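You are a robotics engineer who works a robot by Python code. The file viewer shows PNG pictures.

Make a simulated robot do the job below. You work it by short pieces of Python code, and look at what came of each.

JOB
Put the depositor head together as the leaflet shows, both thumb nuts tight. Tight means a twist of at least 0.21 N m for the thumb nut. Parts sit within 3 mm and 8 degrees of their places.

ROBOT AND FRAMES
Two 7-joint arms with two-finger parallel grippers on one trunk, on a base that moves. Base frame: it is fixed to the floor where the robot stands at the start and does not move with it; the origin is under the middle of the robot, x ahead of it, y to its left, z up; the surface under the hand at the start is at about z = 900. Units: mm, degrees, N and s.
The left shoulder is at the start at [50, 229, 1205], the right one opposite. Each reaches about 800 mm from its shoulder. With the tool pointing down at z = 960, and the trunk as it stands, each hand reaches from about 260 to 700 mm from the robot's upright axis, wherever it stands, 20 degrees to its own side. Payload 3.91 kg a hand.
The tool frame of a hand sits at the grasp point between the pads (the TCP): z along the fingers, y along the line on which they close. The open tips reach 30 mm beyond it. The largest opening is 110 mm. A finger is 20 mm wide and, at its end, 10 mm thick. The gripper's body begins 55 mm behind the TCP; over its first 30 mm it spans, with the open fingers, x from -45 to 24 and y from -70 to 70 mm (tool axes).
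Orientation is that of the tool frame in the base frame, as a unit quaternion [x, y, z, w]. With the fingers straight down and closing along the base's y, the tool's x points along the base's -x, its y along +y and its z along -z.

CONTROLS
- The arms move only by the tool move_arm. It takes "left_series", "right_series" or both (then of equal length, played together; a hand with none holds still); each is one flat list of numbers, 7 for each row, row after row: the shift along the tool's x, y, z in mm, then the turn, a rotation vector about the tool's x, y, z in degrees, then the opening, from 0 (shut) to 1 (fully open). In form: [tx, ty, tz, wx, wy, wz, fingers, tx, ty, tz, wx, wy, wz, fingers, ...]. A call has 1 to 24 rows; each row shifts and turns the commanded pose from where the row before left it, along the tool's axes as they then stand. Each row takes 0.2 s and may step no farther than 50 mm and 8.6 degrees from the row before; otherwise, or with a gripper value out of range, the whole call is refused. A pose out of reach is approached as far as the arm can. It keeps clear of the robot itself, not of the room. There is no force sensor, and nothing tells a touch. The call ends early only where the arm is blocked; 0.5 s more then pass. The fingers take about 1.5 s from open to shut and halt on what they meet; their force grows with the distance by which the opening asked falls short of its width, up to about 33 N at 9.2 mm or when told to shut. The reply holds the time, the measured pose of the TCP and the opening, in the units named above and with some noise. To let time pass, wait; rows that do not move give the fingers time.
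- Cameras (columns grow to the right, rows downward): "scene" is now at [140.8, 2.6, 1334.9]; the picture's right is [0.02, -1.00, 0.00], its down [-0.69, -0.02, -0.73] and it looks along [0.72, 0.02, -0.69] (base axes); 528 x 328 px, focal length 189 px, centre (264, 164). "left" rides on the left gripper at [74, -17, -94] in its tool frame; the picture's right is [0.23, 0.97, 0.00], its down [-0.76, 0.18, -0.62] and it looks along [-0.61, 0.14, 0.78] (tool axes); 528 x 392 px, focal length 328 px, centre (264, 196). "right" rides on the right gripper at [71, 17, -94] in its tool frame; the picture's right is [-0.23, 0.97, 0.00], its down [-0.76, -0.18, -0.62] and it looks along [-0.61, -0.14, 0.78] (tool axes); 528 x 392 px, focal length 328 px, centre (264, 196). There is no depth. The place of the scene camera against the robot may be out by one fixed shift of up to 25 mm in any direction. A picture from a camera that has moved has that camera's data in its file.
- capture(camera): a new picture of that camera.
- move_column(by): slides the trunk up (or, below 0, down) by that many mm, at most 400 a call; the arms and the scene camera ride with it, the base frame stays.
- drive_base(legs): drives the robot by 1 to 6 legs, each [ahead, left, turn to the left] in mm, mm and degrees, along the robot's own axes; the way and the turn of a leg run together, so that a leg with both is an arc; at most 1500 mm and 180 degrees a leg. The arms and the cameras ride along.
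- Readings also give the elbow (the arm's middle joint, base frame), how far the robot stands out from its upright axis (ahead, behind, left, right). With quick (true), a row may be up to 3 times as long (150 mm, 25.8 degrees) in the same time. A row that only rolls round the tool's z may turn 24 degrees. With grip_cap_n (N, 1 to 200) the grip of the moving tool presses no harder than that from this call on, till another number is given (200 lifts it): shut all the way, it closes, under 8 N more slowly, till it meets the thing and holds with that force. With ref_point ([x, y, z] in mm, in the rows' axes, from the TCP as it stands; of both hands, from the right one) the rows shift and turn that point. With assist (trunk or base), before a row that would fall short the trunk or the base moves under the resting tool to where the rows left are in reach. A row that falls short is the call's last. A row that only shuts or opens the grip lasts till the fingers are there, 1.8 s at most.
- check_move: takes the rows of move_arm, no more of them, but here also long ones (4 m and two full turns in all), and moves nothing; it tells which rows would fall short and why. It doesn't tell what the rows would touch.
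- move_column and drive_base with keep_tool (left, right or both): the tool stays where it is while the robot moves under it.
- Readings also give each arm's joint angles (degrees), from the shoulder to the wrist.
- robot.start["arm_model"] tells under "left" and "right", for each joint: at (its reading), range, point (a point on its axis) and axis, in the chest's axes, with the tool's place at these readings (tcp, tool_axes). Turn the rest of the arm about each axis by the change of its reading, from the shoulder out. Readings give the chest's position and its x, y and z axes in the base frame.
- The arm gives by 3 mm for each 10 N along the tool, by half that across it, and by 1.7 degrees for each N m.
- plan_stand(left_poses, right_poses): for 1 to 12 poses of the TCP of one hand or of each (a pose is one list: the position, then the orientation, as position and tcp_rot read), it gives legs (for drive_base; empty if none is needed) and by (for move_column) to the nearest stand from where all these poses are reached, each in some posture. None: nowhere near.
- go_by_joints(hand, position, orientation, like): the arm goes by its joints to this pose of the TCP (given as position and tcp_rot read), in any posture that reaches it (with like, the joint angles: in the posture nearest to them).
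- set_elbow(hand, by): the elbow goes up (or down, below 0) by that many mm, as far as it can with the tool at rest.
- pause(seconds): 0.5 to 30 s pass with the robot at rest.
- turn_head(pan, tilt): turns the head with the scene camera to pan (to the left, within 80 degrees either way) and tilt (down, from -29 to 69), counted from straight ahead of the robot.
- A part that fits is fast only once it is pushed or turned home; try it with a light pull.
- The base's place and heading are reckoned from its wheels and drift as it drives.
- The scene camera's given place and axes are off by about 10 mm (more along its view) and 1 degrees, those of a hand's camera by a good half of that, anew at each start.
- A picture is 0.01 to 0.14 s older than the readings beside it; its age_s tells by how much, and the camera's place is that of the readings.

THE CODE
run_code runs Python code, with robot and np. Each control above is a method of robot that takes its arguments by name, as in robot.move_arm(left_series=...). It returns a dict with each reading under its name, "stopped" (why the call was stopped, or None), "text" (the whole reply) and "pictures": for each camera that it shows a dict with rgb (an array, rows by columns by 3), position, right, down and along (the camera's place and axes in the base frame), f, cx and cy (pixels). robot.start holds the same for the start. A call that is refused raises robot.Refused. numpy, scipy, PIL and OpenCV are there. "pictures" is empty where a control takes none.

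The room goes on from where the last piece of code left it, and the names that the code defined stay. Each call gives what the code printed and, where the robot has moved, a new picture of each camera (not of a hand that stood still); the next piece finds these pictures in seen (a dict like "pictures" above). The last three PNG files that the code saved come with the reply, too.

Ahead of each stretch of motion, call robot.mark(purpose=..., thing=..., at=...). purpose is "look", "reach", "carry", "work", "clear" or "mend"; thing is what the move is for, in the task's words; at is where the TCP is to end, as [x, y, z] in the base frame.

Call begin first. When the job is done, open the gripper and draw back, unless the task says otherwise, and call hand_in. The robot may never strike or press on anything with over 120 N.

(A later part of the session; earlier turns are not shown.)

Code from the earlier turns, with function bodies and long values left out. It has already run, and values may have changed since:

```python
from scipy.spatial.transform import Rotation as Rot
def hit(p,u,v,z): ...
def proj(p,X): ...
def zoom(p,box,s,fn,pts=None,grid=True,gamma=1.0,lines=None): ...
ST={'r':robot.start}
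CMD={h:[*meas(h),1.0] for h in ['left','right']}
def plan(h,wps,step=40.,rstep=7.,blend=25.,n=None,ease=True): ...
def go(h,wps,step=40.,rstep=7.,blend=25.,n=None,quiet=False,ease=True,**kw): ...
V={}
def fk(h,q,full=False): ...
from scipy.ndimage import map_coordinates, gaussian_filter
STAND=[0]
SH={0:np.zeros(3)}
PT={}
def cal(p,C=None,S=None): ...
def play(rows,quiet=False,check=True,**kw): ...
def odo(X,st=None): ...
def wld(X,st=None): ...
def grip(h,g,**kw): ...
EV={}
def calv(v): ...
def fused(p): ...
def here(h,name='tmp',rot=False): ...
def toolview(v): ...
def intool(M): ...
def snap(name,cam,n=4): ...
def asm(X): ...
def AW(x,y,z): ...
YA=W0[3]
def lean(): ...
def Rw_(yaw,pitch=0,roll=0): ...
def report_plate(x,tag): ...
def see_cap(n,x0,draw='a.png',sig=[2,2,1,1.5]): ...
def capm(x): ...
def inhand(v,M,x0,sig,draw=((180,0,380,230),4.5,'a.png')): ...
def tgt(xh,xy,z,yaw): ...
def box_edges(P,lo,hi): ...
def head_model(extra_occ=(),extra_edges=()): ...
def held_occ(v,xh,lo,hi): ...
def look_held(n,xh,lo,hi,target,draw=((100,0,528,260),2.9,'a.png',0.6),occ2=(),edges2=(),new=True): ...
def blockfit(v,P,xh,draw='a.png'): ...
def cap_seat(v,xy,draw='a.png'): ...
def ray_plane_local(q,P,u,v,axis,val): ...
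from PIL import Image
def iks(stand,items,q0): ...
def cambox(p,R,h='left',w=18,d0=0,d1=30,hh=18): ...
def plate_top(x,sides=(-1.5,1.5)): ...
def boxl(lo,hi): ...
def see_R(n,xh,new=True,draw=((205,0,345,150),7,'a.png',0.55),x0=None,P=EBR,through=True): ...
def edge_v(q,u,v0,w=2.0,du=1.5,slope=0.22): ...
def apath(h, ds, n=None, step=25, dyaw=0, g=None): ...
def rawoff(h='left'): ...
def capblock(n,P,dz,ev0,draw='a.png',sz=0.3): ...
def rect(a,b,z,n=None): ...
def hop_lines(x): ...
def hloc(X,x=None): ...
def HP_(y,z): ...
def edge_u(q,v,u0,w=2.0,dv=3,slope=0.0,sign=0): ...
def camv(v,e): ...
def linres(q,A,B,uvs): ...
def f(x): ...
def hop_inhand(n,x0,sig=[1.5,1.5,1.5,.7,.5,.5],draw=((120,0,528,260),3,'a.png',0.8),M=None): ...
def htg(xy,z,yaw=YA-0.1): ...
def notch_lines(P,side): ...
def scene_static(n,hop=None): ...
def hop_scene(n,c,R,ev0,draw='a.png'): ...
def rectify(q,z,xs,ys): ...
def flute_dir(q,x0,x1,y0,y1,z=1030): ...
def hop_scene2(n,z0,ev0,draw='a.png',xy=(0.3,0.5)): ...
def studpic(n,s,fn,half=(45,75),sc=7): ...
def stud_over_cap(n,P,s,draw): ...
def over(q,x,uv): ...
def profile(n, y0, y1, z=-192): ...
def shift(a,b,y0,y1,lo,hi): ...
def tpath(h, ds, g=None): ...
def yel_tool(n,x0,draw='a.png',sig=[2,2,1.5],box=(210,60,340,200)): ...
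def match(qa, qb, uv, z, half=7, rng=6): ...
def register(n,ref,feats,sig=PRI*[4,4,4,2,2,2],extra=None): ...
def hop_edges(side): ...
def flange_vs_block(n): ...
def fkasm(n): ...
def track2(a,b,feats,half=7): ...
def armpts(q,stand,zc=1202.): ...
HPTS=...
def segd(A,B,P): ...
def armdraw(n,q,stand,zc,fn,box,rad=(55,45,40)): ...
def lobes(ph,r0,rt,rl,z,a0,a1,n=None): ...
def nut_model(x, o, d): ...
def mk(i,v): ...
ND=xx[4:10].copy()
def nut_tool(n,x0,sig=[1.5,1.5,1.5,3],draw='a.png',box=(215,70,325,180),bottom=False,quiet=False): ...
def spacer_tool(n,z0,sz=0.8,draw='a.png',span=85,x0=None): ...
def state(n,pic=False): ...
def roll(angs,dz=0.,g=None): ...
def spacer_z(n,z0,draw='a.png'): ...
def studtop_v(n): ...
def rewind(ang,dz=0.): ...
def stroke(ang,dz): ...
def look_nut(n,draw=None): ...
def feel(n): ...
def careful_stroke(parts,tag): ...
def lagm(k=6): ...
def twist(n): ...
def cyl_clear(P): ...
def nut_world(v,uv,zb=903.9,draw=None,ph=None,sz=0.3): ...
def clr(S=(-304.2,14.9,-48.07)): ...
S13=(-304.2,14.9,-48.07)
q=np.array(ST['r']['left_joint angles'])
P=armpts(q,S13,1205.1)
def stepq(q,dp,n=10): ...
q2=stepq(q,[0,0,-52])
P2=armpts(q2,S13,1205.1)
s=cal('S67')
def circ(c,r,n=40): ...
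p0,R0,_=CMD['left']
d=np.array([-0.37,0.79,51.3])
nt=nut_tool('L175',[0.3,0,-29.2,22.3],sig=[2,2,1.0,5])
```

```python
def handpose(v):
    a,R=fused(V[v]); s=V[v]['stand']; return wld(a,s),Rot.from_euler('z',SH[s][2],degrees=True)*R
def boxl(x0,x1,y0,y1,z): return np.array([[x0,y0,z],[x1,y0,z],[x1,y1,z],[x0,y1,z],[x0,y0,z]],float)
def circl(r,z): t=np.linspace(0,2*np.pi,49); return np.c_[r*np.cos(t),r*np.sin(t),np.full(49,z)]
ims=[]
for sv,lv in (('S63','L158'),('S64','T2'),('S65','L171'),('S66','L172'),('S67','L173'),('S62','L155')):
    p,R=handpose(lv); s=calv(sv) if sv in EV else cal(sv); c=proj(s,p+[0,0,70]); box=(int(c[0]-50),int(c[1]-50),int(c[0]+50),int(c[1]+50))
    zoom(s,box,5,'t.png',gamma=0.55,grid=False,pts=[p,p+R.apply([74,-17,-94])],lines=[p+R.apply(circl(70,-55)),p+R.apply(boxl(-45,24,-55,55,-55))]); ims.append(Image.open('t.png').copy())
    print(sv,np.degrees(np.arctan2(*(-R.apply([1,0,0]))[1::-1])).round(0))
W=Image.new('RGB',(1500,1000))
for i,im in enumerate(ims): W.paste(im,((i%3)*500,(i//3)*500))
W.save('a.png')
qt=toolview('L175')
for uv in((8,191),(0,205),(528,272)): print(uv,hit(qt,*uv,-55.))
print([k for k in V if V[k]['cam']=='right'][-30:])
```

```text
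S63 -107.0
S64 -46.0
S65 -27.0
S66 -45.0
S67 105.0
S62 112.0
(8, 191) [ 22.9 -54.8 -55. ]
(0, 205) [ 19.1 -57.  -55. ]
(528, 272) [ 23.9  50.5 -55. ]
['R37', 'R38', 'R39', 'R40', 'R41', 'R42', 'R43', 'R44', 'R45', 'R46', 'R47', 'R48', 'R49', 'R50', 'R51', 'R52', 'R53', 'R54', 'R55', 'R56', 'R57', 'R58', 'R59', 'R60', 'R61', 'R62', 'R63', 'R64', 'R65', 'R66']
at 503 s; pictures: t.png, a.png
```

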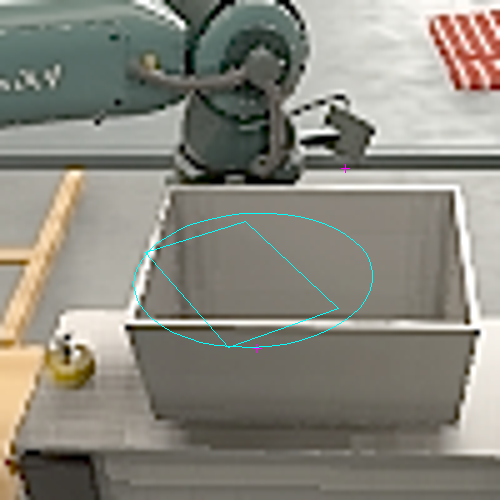

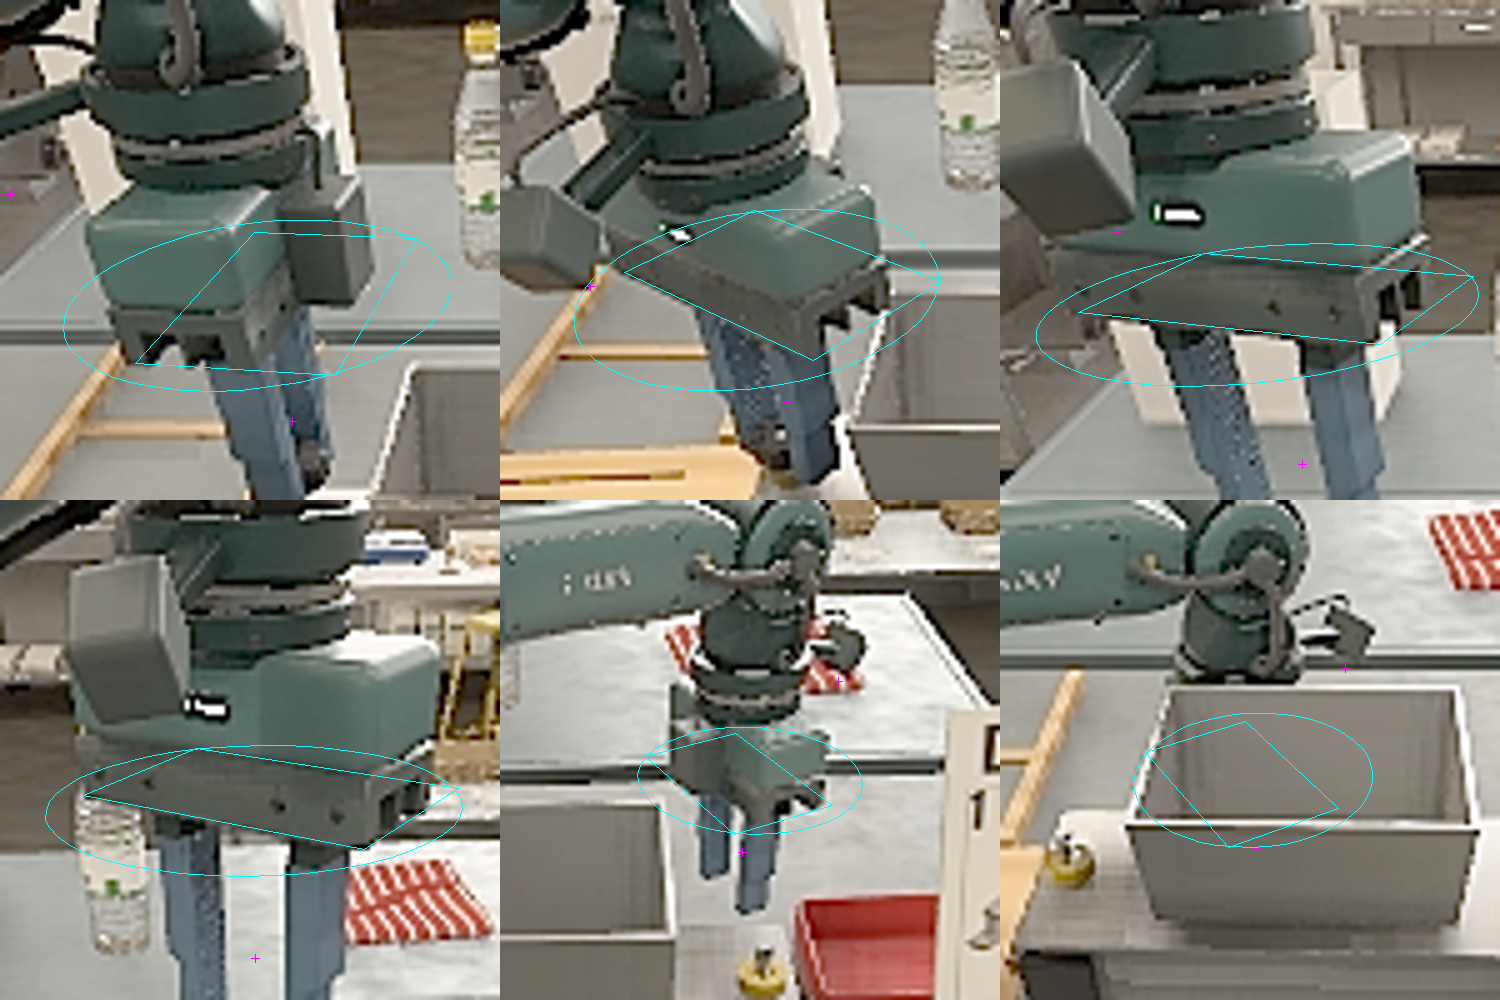

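```python
xh=np.array([0.5,0,-33.1,0,0,0]); n2=np.array([0.5,0,-29.0,22.4])
here('left','t_',rot=True); p0,R0,_=CMD['left']
YW=227.; pt,Rt=tgt(xh,(0.1,-107.4),1082,YW)
robot.mark(purpose='carry',thing='second thumb nut',at=(pt-[0,0,17]).round(0).tolist())
wps=[(p0+[0,0,25],Rw_(108)),(odo(AW(205,-119,1060)),Rw_(145)),(odo(AW(110,-114,1130)),Rw_(190)),(odo(AW(15,-109,1126)),Rw_(222)),(pt,Rt)]
rows=plan('left',wps,step=32,rstep=8.0,blend=30); print(len(rows),np.max([np.linalg.norm(r[3:6]) for r in rows]))
go('left',wps,step=32,rstep=8.0,blend=30)
a,ro,dR=state('L176',True); snap('S68','scene',5)
nt=nut_tool('L176',n2,sig=[2,2,1.0,5],draw=None)
xs=spacer_tool('L176',1055.8-fkasm('L176')[2]); print(xs)
zoom(V['S68'],(200,40,380,180),6,'b.png',gamma=0.7)
```

```text
17 7.852664576802516
left at [ 467.3  -68.4 1114.5] err [-0.5  0.6 -0.6] rot err [ 0.1  0.3 -0. ] gap 26.9 J [96.9, 66.3, -78.3, 119.6, -78.2, 104.1, 160.6] elb [586.2, 196.3, 1227.1] t 506.8
L176 nut [  -0.6 -107.3 1081.7] raw [ 0.6 -0.8  1.2] lean ([0.0, 0.0], 1206.3) twist lag [ 0.2 -0.2 -0.1] J7 160.6 gap 26.9 t 506.8
fit [  0.54   0.03 -29.21  22.81] +- [0.13 0.06 0.25 0.47] [(84, 0.21)]
fit [ -0.33  -0.15 -59.  ] +- [0.26 0.1  0.75] [(41, 0.08)]
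[ -0.3  -0.1 -59. ]
at 507 s; pictures: scene, left, a.png, b.png
```

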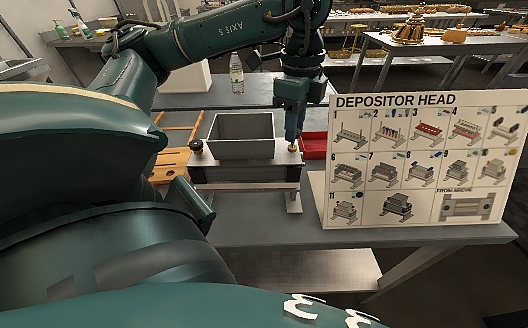

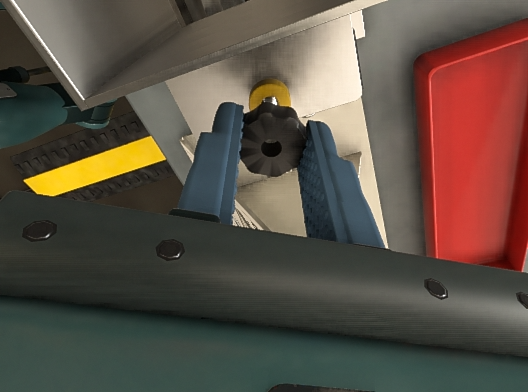

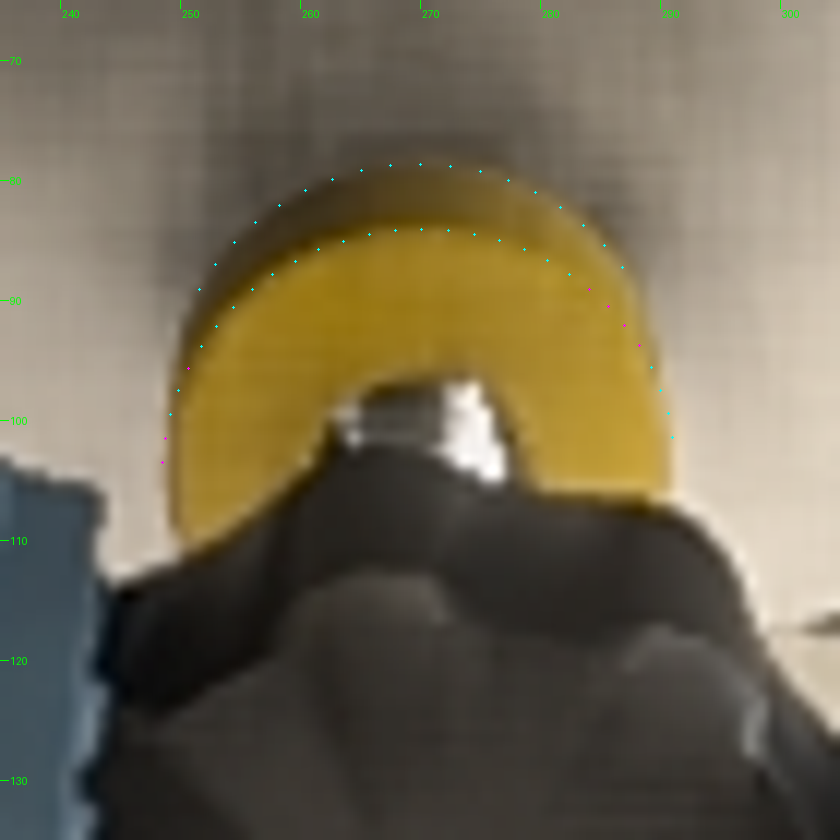

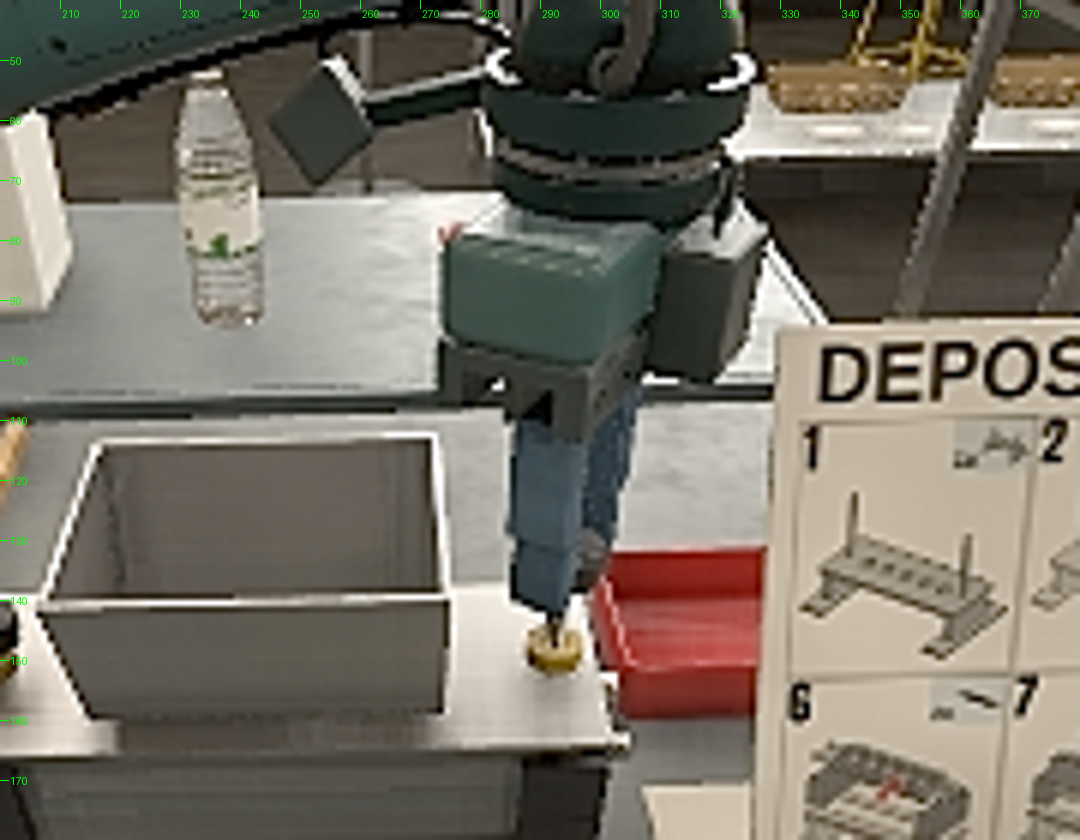

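```python
for v in('L158','L159','L160'):
    z=wld(fused(V[v])[0],12)[2]; print(v,round(z,1)); spacer_tool(v,1055.8-z,draw='t.png')
tpath('left',[[0.6,-0.15,6],[0.85,-0.18,10]])
a,ro,dR=state('L177',True)
xs=spacer_tool('L177',1055.8-fkasm('L177')[2]); print(xs,fkasm('L177'))
```

```text
L158 1114.5
fit [  0.37   0.04 -58.75] +- [0.27 0.12 0.77] [(41, 0.3)]
L159 1104.3
fit [ -0.06  -0.08 -48.35] +- [0.28 0.11 0.77] [(39, 0.25)]
L160 1097.8
fit [ -0.72   0.04 -41.9 ] +- [0.29 0.1  0.75] [(37, 0.16)]
L177 nut [  -0.9 -106.9 1071.8] raw [ 1.3 -0.4  1. ] lean ([0.0, 0.0], 1206.2) twist lag [ 0.1 -0.1 -0. ] J7 160.3 gap 26.9 t 507.4
fit [  0.09  -0.17 -49.12] +- [0.28 0.11 0.77] [(41, 0.22)]
[  0.1  -0.2 -49.1] [  -0.6 -106.4 1104.9]
at 507 s; pictures: scene, left, t.png, a.png
```

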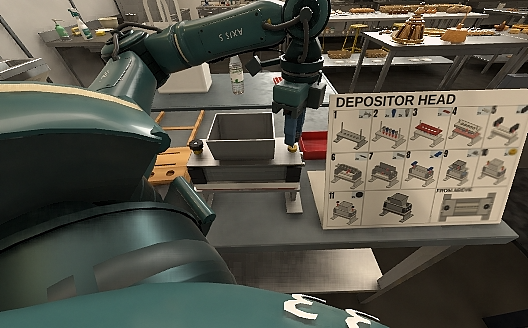

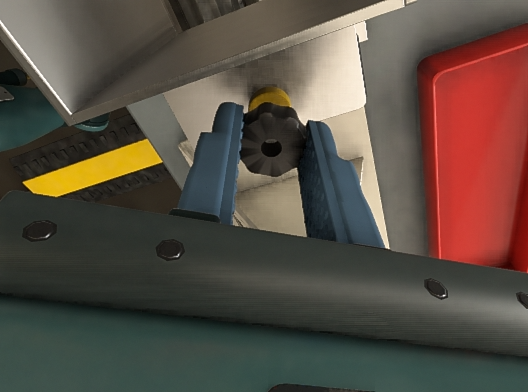

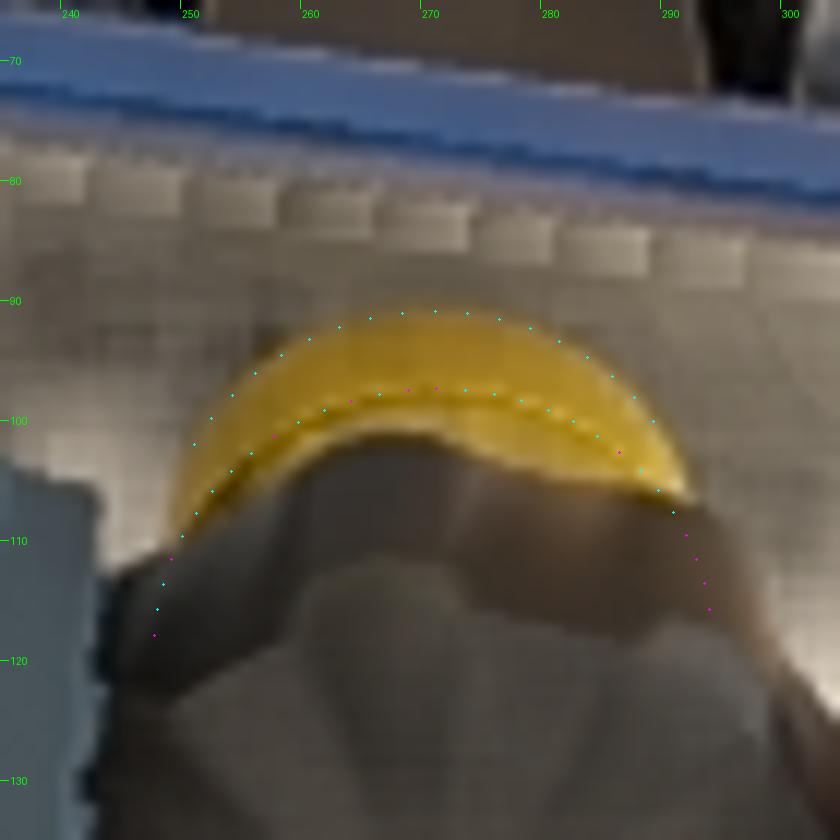

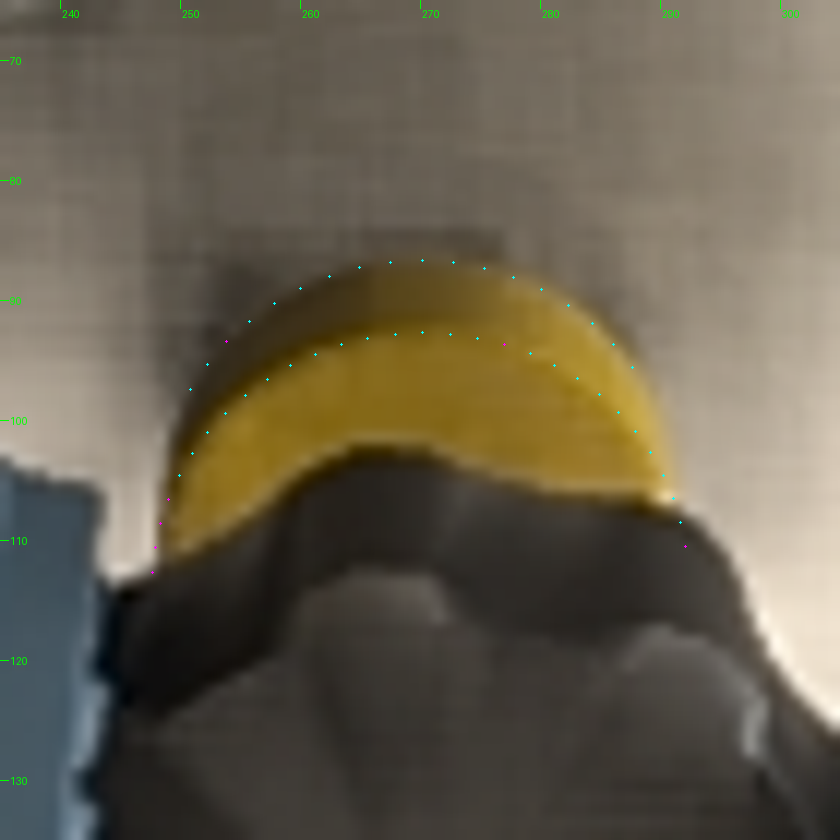

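```python
tpath('left',[[0.35,-0.18,3.5],[0.35,-0.18,7]])
a,ro,dR=state('L178',True)
xs=spacer_tool('L178',1055.8-fkasm('L178')[2]); print(xs,fkasm('L178'))
x=nut_tool('L178',n2,draw='b.png'); print([(float(a),float(b)) for a,b in studtop_v('L178') if b>8])
```

```text
L178 nut [   0.  -107.3 1064.9] raw [0.4 0.4 0.9] lean ([0.1, 0.0], 1206.2) twist lag [ 0.2 -0.1 -0.1] J7 160.2 gap 26.9 t 508.1
fit [ -0.08  -0.06 -42.13] +- [0.29 0.11 0.76] [(38, 0.14)]
[ -0.1  -0.1 -42.1] [   0.4 -106.9 1098. ]
fit [  0.56   0.1  -29.27  22.86] +- [0.13 0.06 0.24 0.44] [(88, 0.2)]
[(140.5, 22.0), (143.0, 36.1), (157.0, 35.4)]
at 508 s; pictures: scene, left, a.png, b.png
```

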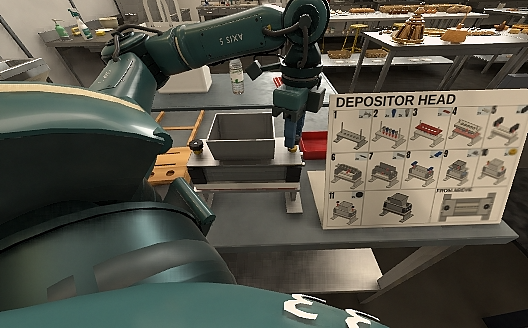

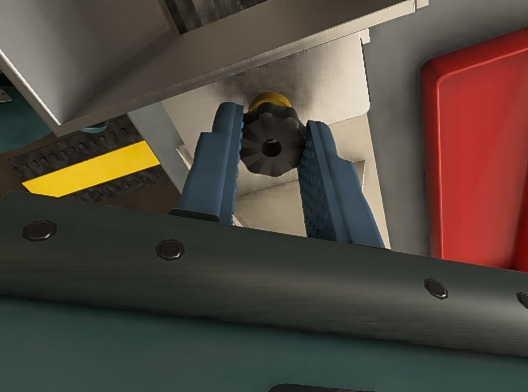

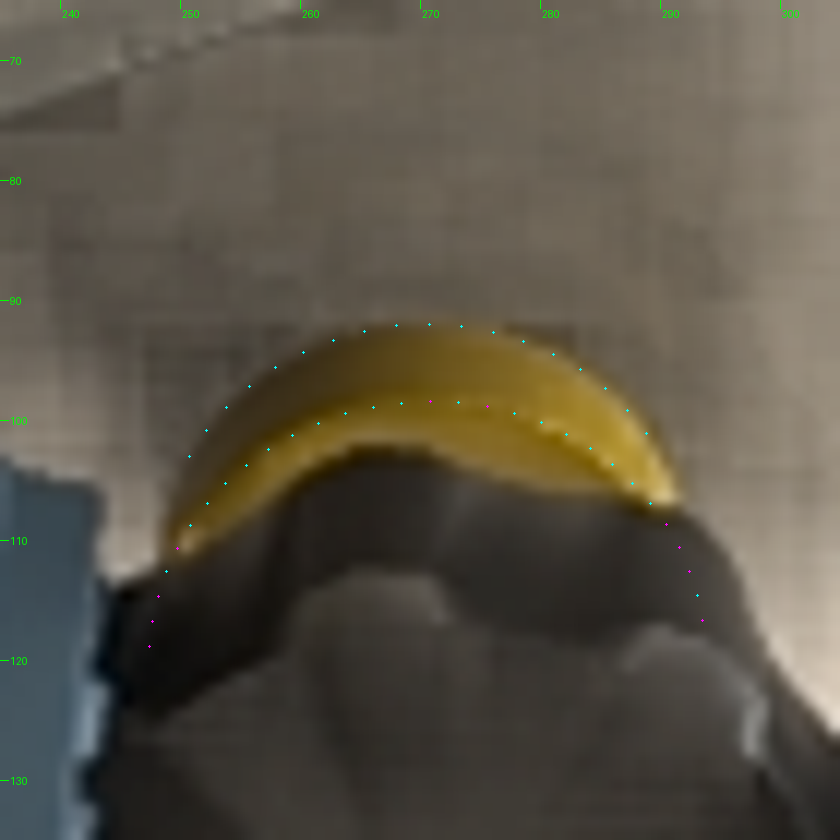

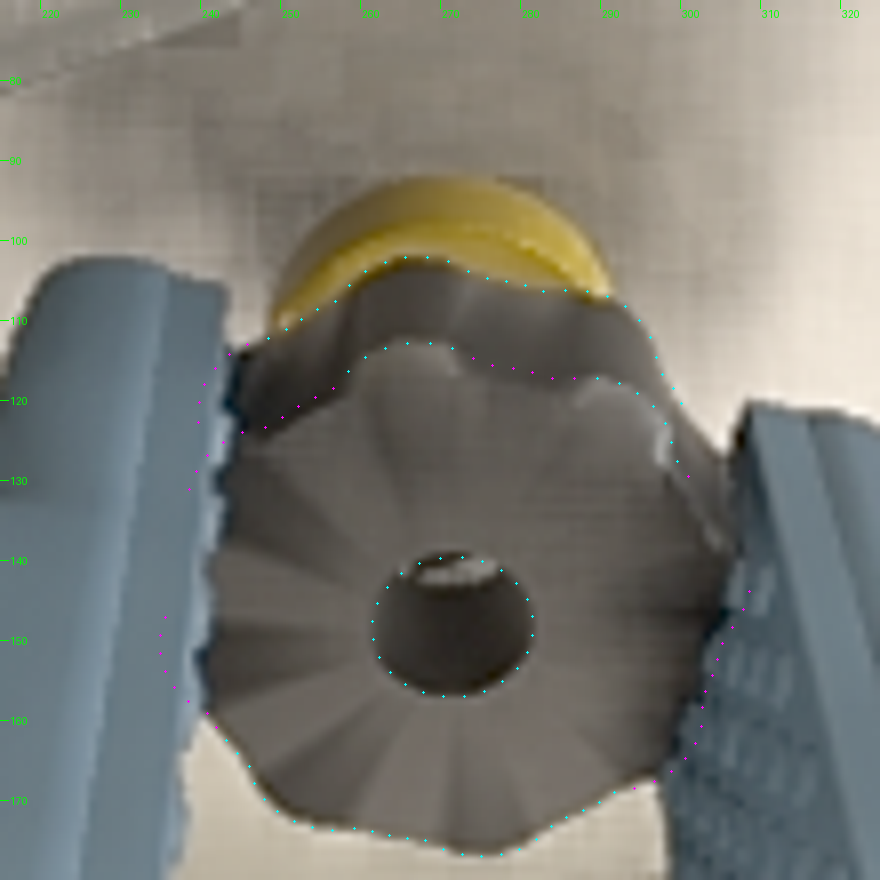

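```python
robot.mark(purpose='work',thing='second thumb nut',at=(CMD['left'][0]-[0,0,10]).round(0).tolist())
play({'left':[[0.3,0,2.6,0,0,0,0],[0,0,0.1,0,0,10,0],[0,0,0.1,0,0,20,0],[0,0,0.1,0,0,20,0],[0,0,0.1,0,0,20,0],[0,0,0.05,0,0,10,0]]},quiet=True,check=False)
x,dR=look_nut('L179',draw='a.png'); snap('S69','scene',5)
zoom(V['S69'],(200,40,380,180),6,'b.png',gamma=0.7)
```

```text
L179 nut [  -0.1 -106.6 1061.2] raw [0.5 0.7 1.6] lean ([-0.3, 0.0], 1209.1) twist lag [ 0.2 -0.1  0.3] J7 80.1 gap 26.9 t 509.7
   in hand [  0.5   0.1 -29.2  23.1] hole v [271.6 148.5] tip edges [(139.1, 21.9), (144.9, 22.5), (146.2, 19.9)]
at 510 s; pictures: scene, left, a.png, b.png
```

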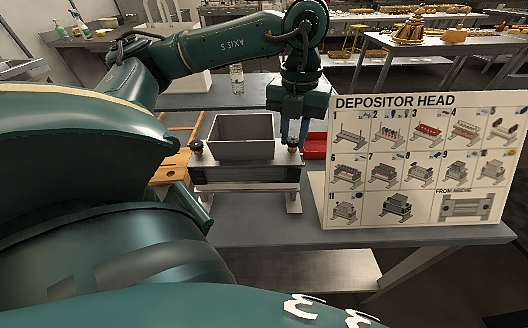

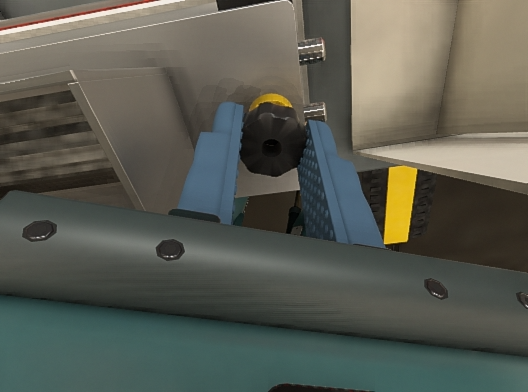

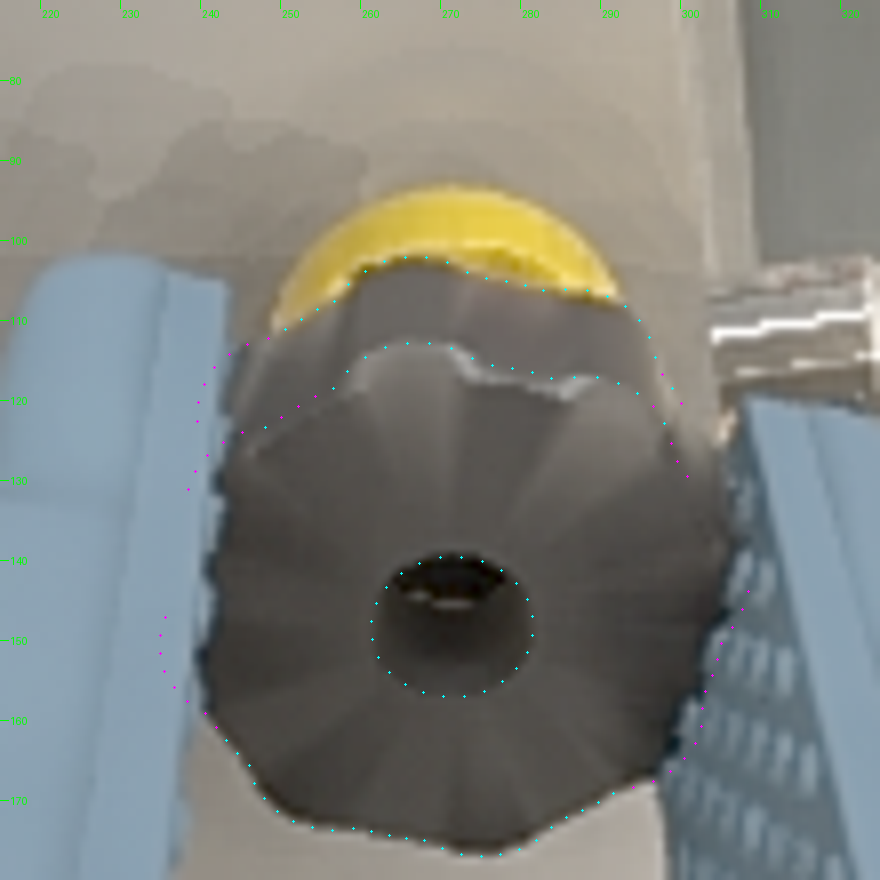

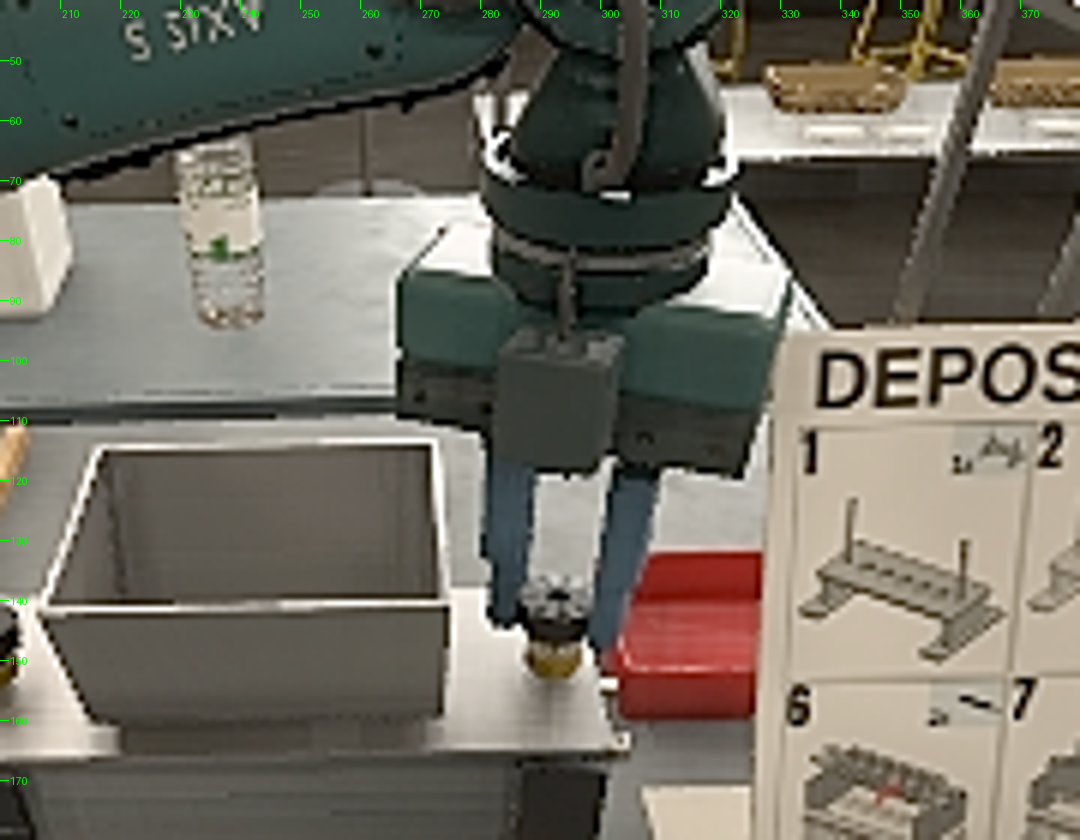

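```python
stroke(243,1.4)
x,dR=look_nut('L180',draw='a.png'); snap('S70','scene',5)
zoom(V['S70'],(200,40,380,180),6,'b.png',gamma=0.7)
```

```text
L180 nut [  -1.  -107.6 1060.6] raw [2.  1.  0.7] lean ([-0.2, 0.0], 1209.0) twist lag [0.  0.2 0.1] J7 -162.2 gap 26.9 t 512.4
   in hand [  0.4  -0.  -29.1  22.8] hole v [271.4 148.4] tip edges [(140.3, 42.8), (141.6, 14.2), (144.0, 33.3), (146.1, 75.4), (157.0, 40.4)]
at 512 s; pictures: scene, left, a.png, b.png
```

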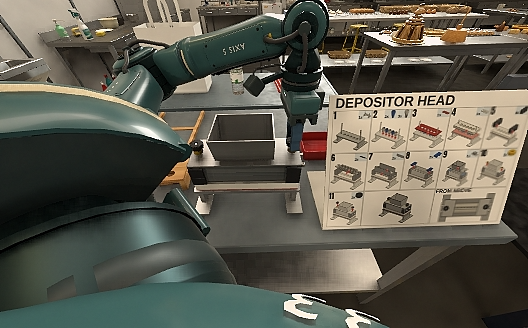

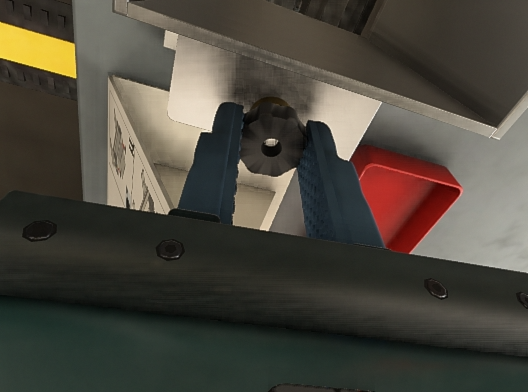

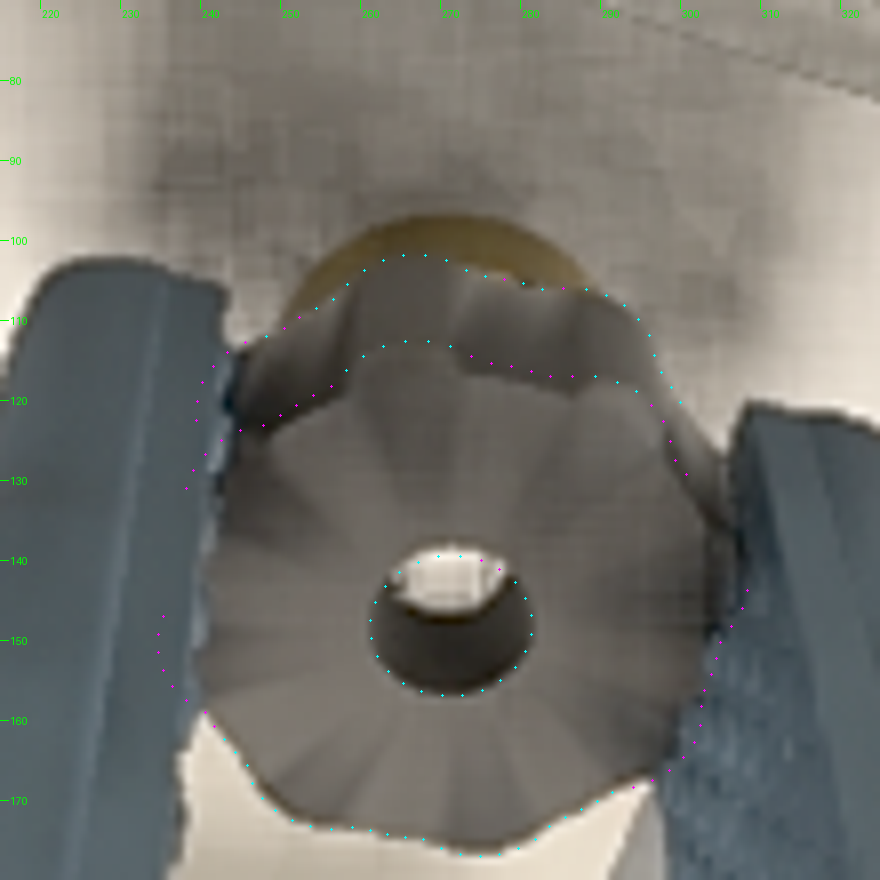

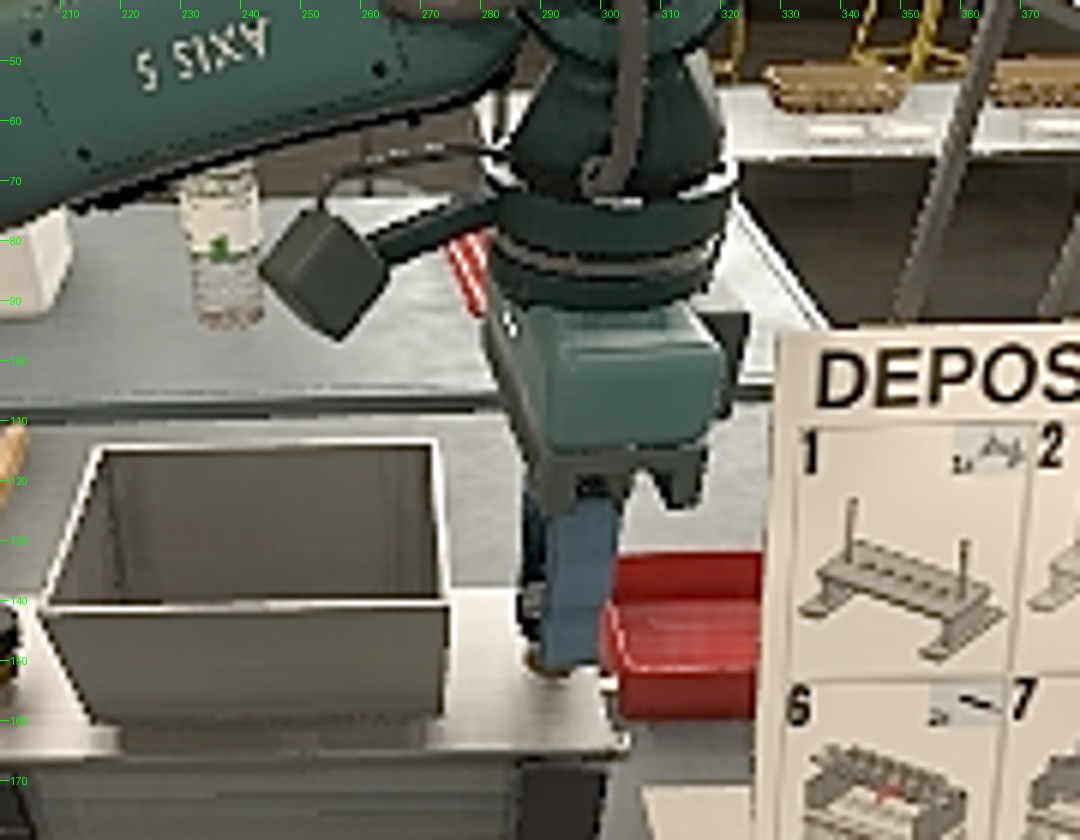

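```python
def prof(n):
    im=gaussian_filter(V[n]['rgb'].astype(float).mean(2),0.4); s=np.arange(134,162,0.1); pr=np.mean([map_coordinates(im,[s-.5,np.full(len(s),u-.5)],order=3) for u in(270.5,271.5,272.5)],0); g=np.gradient(pr)*10; a=np.abs(g)
    return [(round(float(s[i]),1),int(g[i])) for i in range(1,len(s)-1) if a[i]>a[i-1] and a[i]>=a[i+1] and a[i]>14]
for v in ['L161','L162','L163','L164','L165','L166','L167','L168','L169_0','L169_1','L170_0','L170_1','L170_2','T0','T1','T2','L178','L179','L180']:
    p,R=handpose(v); x=nut_tool(v,[0.5,0,-28.3,22.3],sig=[2,2,1.0,8],draw=None,quiet=True); hv=proj(toolview(v),intool(np.array([x[0],x[1],x[2]+ND[4]])))
    print(v,'yaw',np.degrees(np.arctan2(*(-R.apply([1,0,0]))[1::-1])).round(0),'gap',V[v]['gap'],'z',p[2].round(1),x.round(1),hv[1].round(1),prof(v))
```

```text
L161 yaw -107.0 gap 26.6 z 1096.4 [ -0.3  -0.1 -28.5  21.9] 147.6 [(138.3, -36), (156.2, 38)]
L162 yaw 137.0 gap 26.6 z 1092.8 [ -0.4   0.  -28.6  21.8] 147.4 [(138.1, -25)]
L163 yaw 45.0 gap 26.6 z 1093.4 [ -0.2   0.  -28.8  22. ] 147.6 [(137.9, 59), (139.3, -21), (143.0, -17), (145.1, -39), (156.1, 31)]
L164 yaw -74.0 gap 26.6 z 1092.4 [ -0.2  -0.  -28.6  21.8] 147.7 [(137.9, 164), (139.3, -48), (141.1, -14), (143.8, -26), (144.8, 14), (146.1, -103), (156.1, 37)]
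L165 yaw -119.0 gap 36.2 z 1091.9 [  1.4  -0.1 -28.1  21.7] 151.6 [(141.9, 163), (143.3, -53), (149.9, -73), (160.0, 47)]
L166 yaw -119.0 gap 27.2 z 1092.0 [  1.3   0.1 -27.9  22.4] 151.7 [(141.9, 171), (143.3, -48), (148.0, -27), (150.1, -87), (160.0, 39)]
L167 yaw -74.0 gap 27.2 z 1091.1 [  1.2  -0.1 -27.7  22.4] 151.7 [(141.9, 171), (143.3, -26), (149.7, 23), (151.1, -149), (160.0, 42)]
L168 yaw -74.0 gap 26.9 z 1089.3 [  1.2   0.  -28.   22.2] 151.5 [(141.9, 168), (143.3, -29), (150.7, 21), (152.3, -137), (160.0, 44)]
L169_0 yaw 81.0 gap 26.6 z 1089.0 [  1.7   0.1 -28.2  22.3] 152.1 [(143.0, -15), (160.8, 18)]
L169_1 yaw -74.0 gap 26.6 z 1088.9 [  1.7  -0.  -28.   22.1] 152.3 [(142.7, 125), (144.3, -20), (152.7, 14), (154.4, -129), (160.8, 34)]
L170_0 yaw 136.0 gap 27.0 z 1088.2 [  0.3   0.1 -28.1  22. ] 149.5 [(140.0, -15), (151.9, 15), (153.1, -28)]
L170_1 yaw 31.0 gap 27.0 z 1087.1 [  0.1   0.1 -27.7  21.9] 149.6 [(140.0, 124), (151.7, 21), (153.1, -173), (155.2, 15), (158.1, 38)]
L170_2 yaw -74.0 gap 28.4 z 1087.0 [ -0.2  -0.  -27.5   8.8] 149.2 [(140.0, 113), (142.1, 26), (144.8, 19), (153.0, -134), (157.9, 45)]
T0 yaw -42.0 gap 27.0 z 1086.9 [  0.2   0.1 -26.9  21.8] 150.9 [(140.9, -23), (142.1, 32), (154.1, -49), (159.0, 40)]
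T1 yaw -44.0 gap 27.0 z 1087.0 [ -0.1   0.  -26.9  23. ] 150.2 [(139.9, -23), (141.1, 30), (151.3, 15), (153.4, -38), (158.8, 36)]
T2 yaw -46.0 gap 27.0 z 1087.0 [ -0.3  -0.  -26.8  25.2] 150.0 [(139.9, -23), (141.3, 20), (151.6, 15), (153.4, -46), (158.8, 34)]
L178 yaw -133.0 gap 26.9 z 1098.0 [  0.5   0.1 -29.2  22.9] 148.6 [(139.0, -37), (140.4, 26), (143.0, -42), (157.0, 41)]
L179 yaw 147.0 gap 26.9 z 1094.3 [  0.5   0.1 -29.1  23.1] 148.5 [(139.1, -25), (144.9, 29), (146.1, -26)]
L180 yaw -96.0 gap 26.9 z 1093.7 [  0.4  -0.1 -29.   23.2] 148.4 [(138.9, 139), (140.3, -58), (141.8, -14), (144.0, -40), (146.1, -86), (157.0, 47)]
at 512 s; pictures: none, as the robot has not moved
```

```python
rewind(315,dz=0.5)
here('left','t_',rot=True); snap('L181','left',4); x=nut_tool('L181',[0.5,0,-28.5,22.5],sig=[2,2,1,6],draw='a.png'); print('before grip',x.round(2),rawoff(),fkasm('L181'),ST['r']['left_joint angles'][6],prof('L181'))
if abs(x[3]-22.3)<4 and abs(x[1])<2 and abs(x[0])<3:
    n2=x.copy(); grip('left',0); stroke(315,1.15)
    x,dR=look_nut('L182',draw='b.png'); print(prof('L182'))
```

```text
gap 35.6 t 512.9
fit [  1.88  -0.87 -29.73  22.77] +- [0.12 0.05 0.21 0.37] [(108, 0.19)]
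before grip [  1.9  -0.9 -29.7  22.8] [ 0.  -0.2  0.3] [   0.9 -106.  1093.7] 152.2 [(140.9, 101), (142.3, -44), (147.2, -53), (158.2, 27)]
gap 26.8 t 516.9
L182 nut [  -1.8 -105.7 1060.3] raw [ 2.7 -0.9 -0.6] lean ([-0.1, 0.5], 1208.9) twist lag [0.2 0.3 0.3] J7 -162.5 gap 26.7 t 520.3
   in hand [  1.2  -0.1 -28.9  23.4] hole v [270.7 150.2] tip edges [(140.8, 113.7), (142.5, 14.0), (144.1, 12.3), (145.9, 12.8), (147.7, 15.4), (149.2, 112.2)]
[(140.8, 126), (142.4, -22), (146.5, -14), (147.8, 28), (149.2, -127), (158.9, 55), (160.3, -14)]
at 520 s; pictures: scene, a.png, b.png
```

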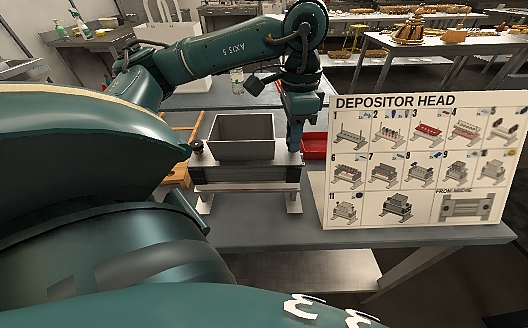

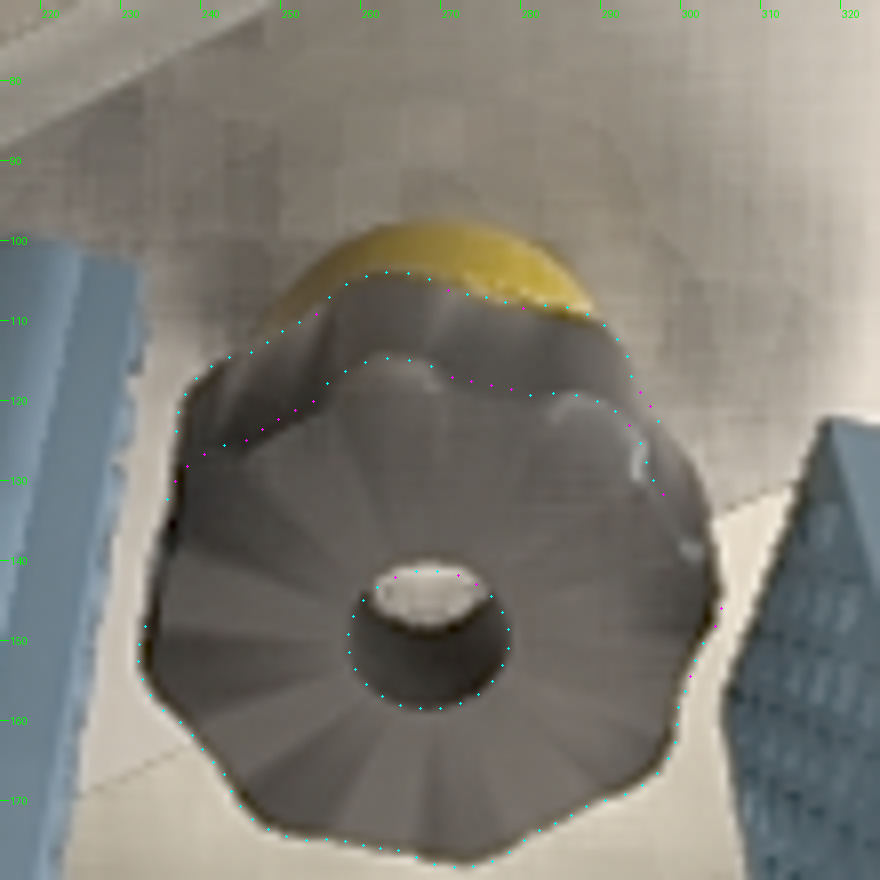

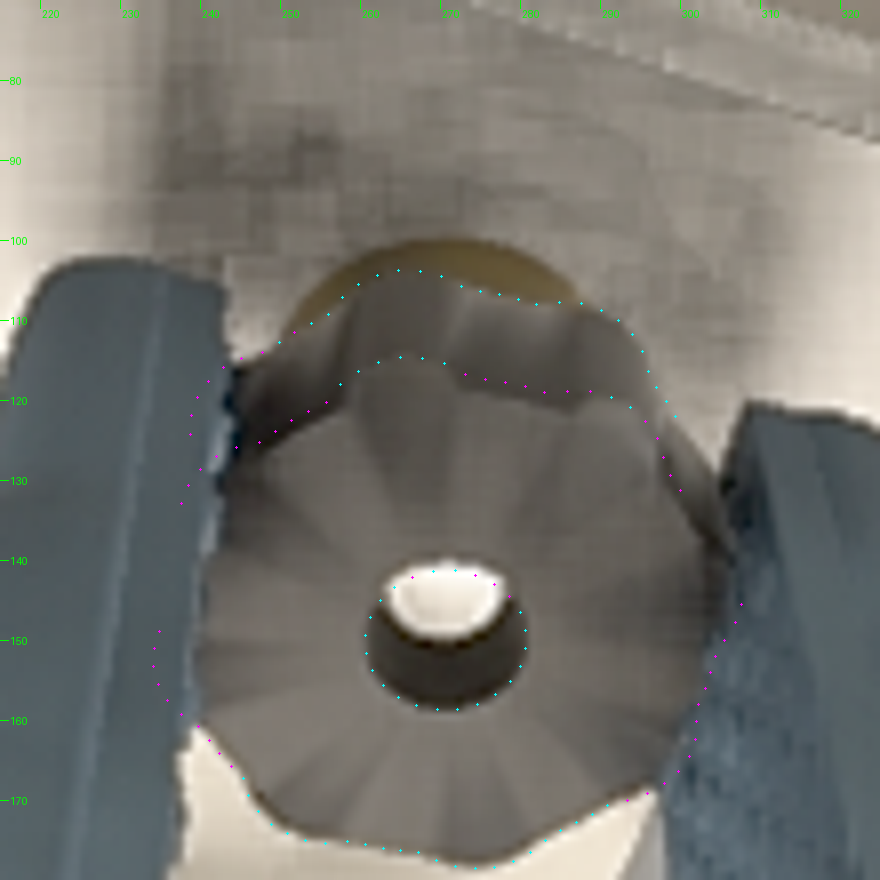

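```python
def rewind2(ang,dasm):
    grip('left',0.327)
    d=CMD['left'][1].inv().apply(Rot.from_euler('z',YA-SH[STAND[0]][2],degrees=True).apply(dasm))
    k=int(np.ceil((ang-20)/24)); m=(ang-20)/k
    play({'left':[[*d,0,0,-8,0.327]]+[[0,0,0,0,0,-m,0.327] for _ in range(k)]+[[0,0,0,0,0,-12,0.327]]},quiet=True,check=False)
rewind2(315,[-1.4,-0.7,-0.4])
here('left','t_',rot=True); snap('L183','left',4); x=nut_tool('L183',[0.5,0,-28.5,22.5],sig=[2,2,1,6],draw='a.png'); print('before grip',x.round(2),rawoff(),fkasm('L183'),ST['r']['left_joint angles'][6],prof('L183'))
if abs(x[3]-22.3)<4 and abs(x[1])<2 and abs(x[0])<3:
    n2=x.copy(); grip('left',0); stroke(315,1.15)
    x,dR=look_nut('L184',draw='b.png'); print(prof('L184'))
```

```text
gap 35.9 t 520.9
fit [ -0.98  -0.04 -28.87  22.28] +- [0.13 0.05 0.23 0.43] [(99, 0.2)]
before grip [ -1.   -0.  -28.9  22.3] [ 1.   0.7 -0.1] [  -1.5 -107.7 1092.5] 152.9 [(136.0, 123), (138.3, -17), (142.3, -14), (143.7, 21), (145.1, -102), (154.8, 28)]
gap 27.0 t 524.9
L184 nut [  -0.3 -108.8 1057.5] raw [-0.1  1.3  0.7] lean ([-0.1, -0.4], 1206.1) twist lag [-0.  -0.   0.3] J7 -162.4 gap 26.8 t 528.5
   in hand [ -1.1  -0.  -28.7  21.9] hole v [272.3 145.9] tip edges [(141.9, 13.6), (146.8, 95.6), (154.9, 41.0)]
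[(136.1, 121), (141.9, -16), (146.8, -103), (154.9, 48)]
at 528 s; pictures: scene, a.png, b.png
```

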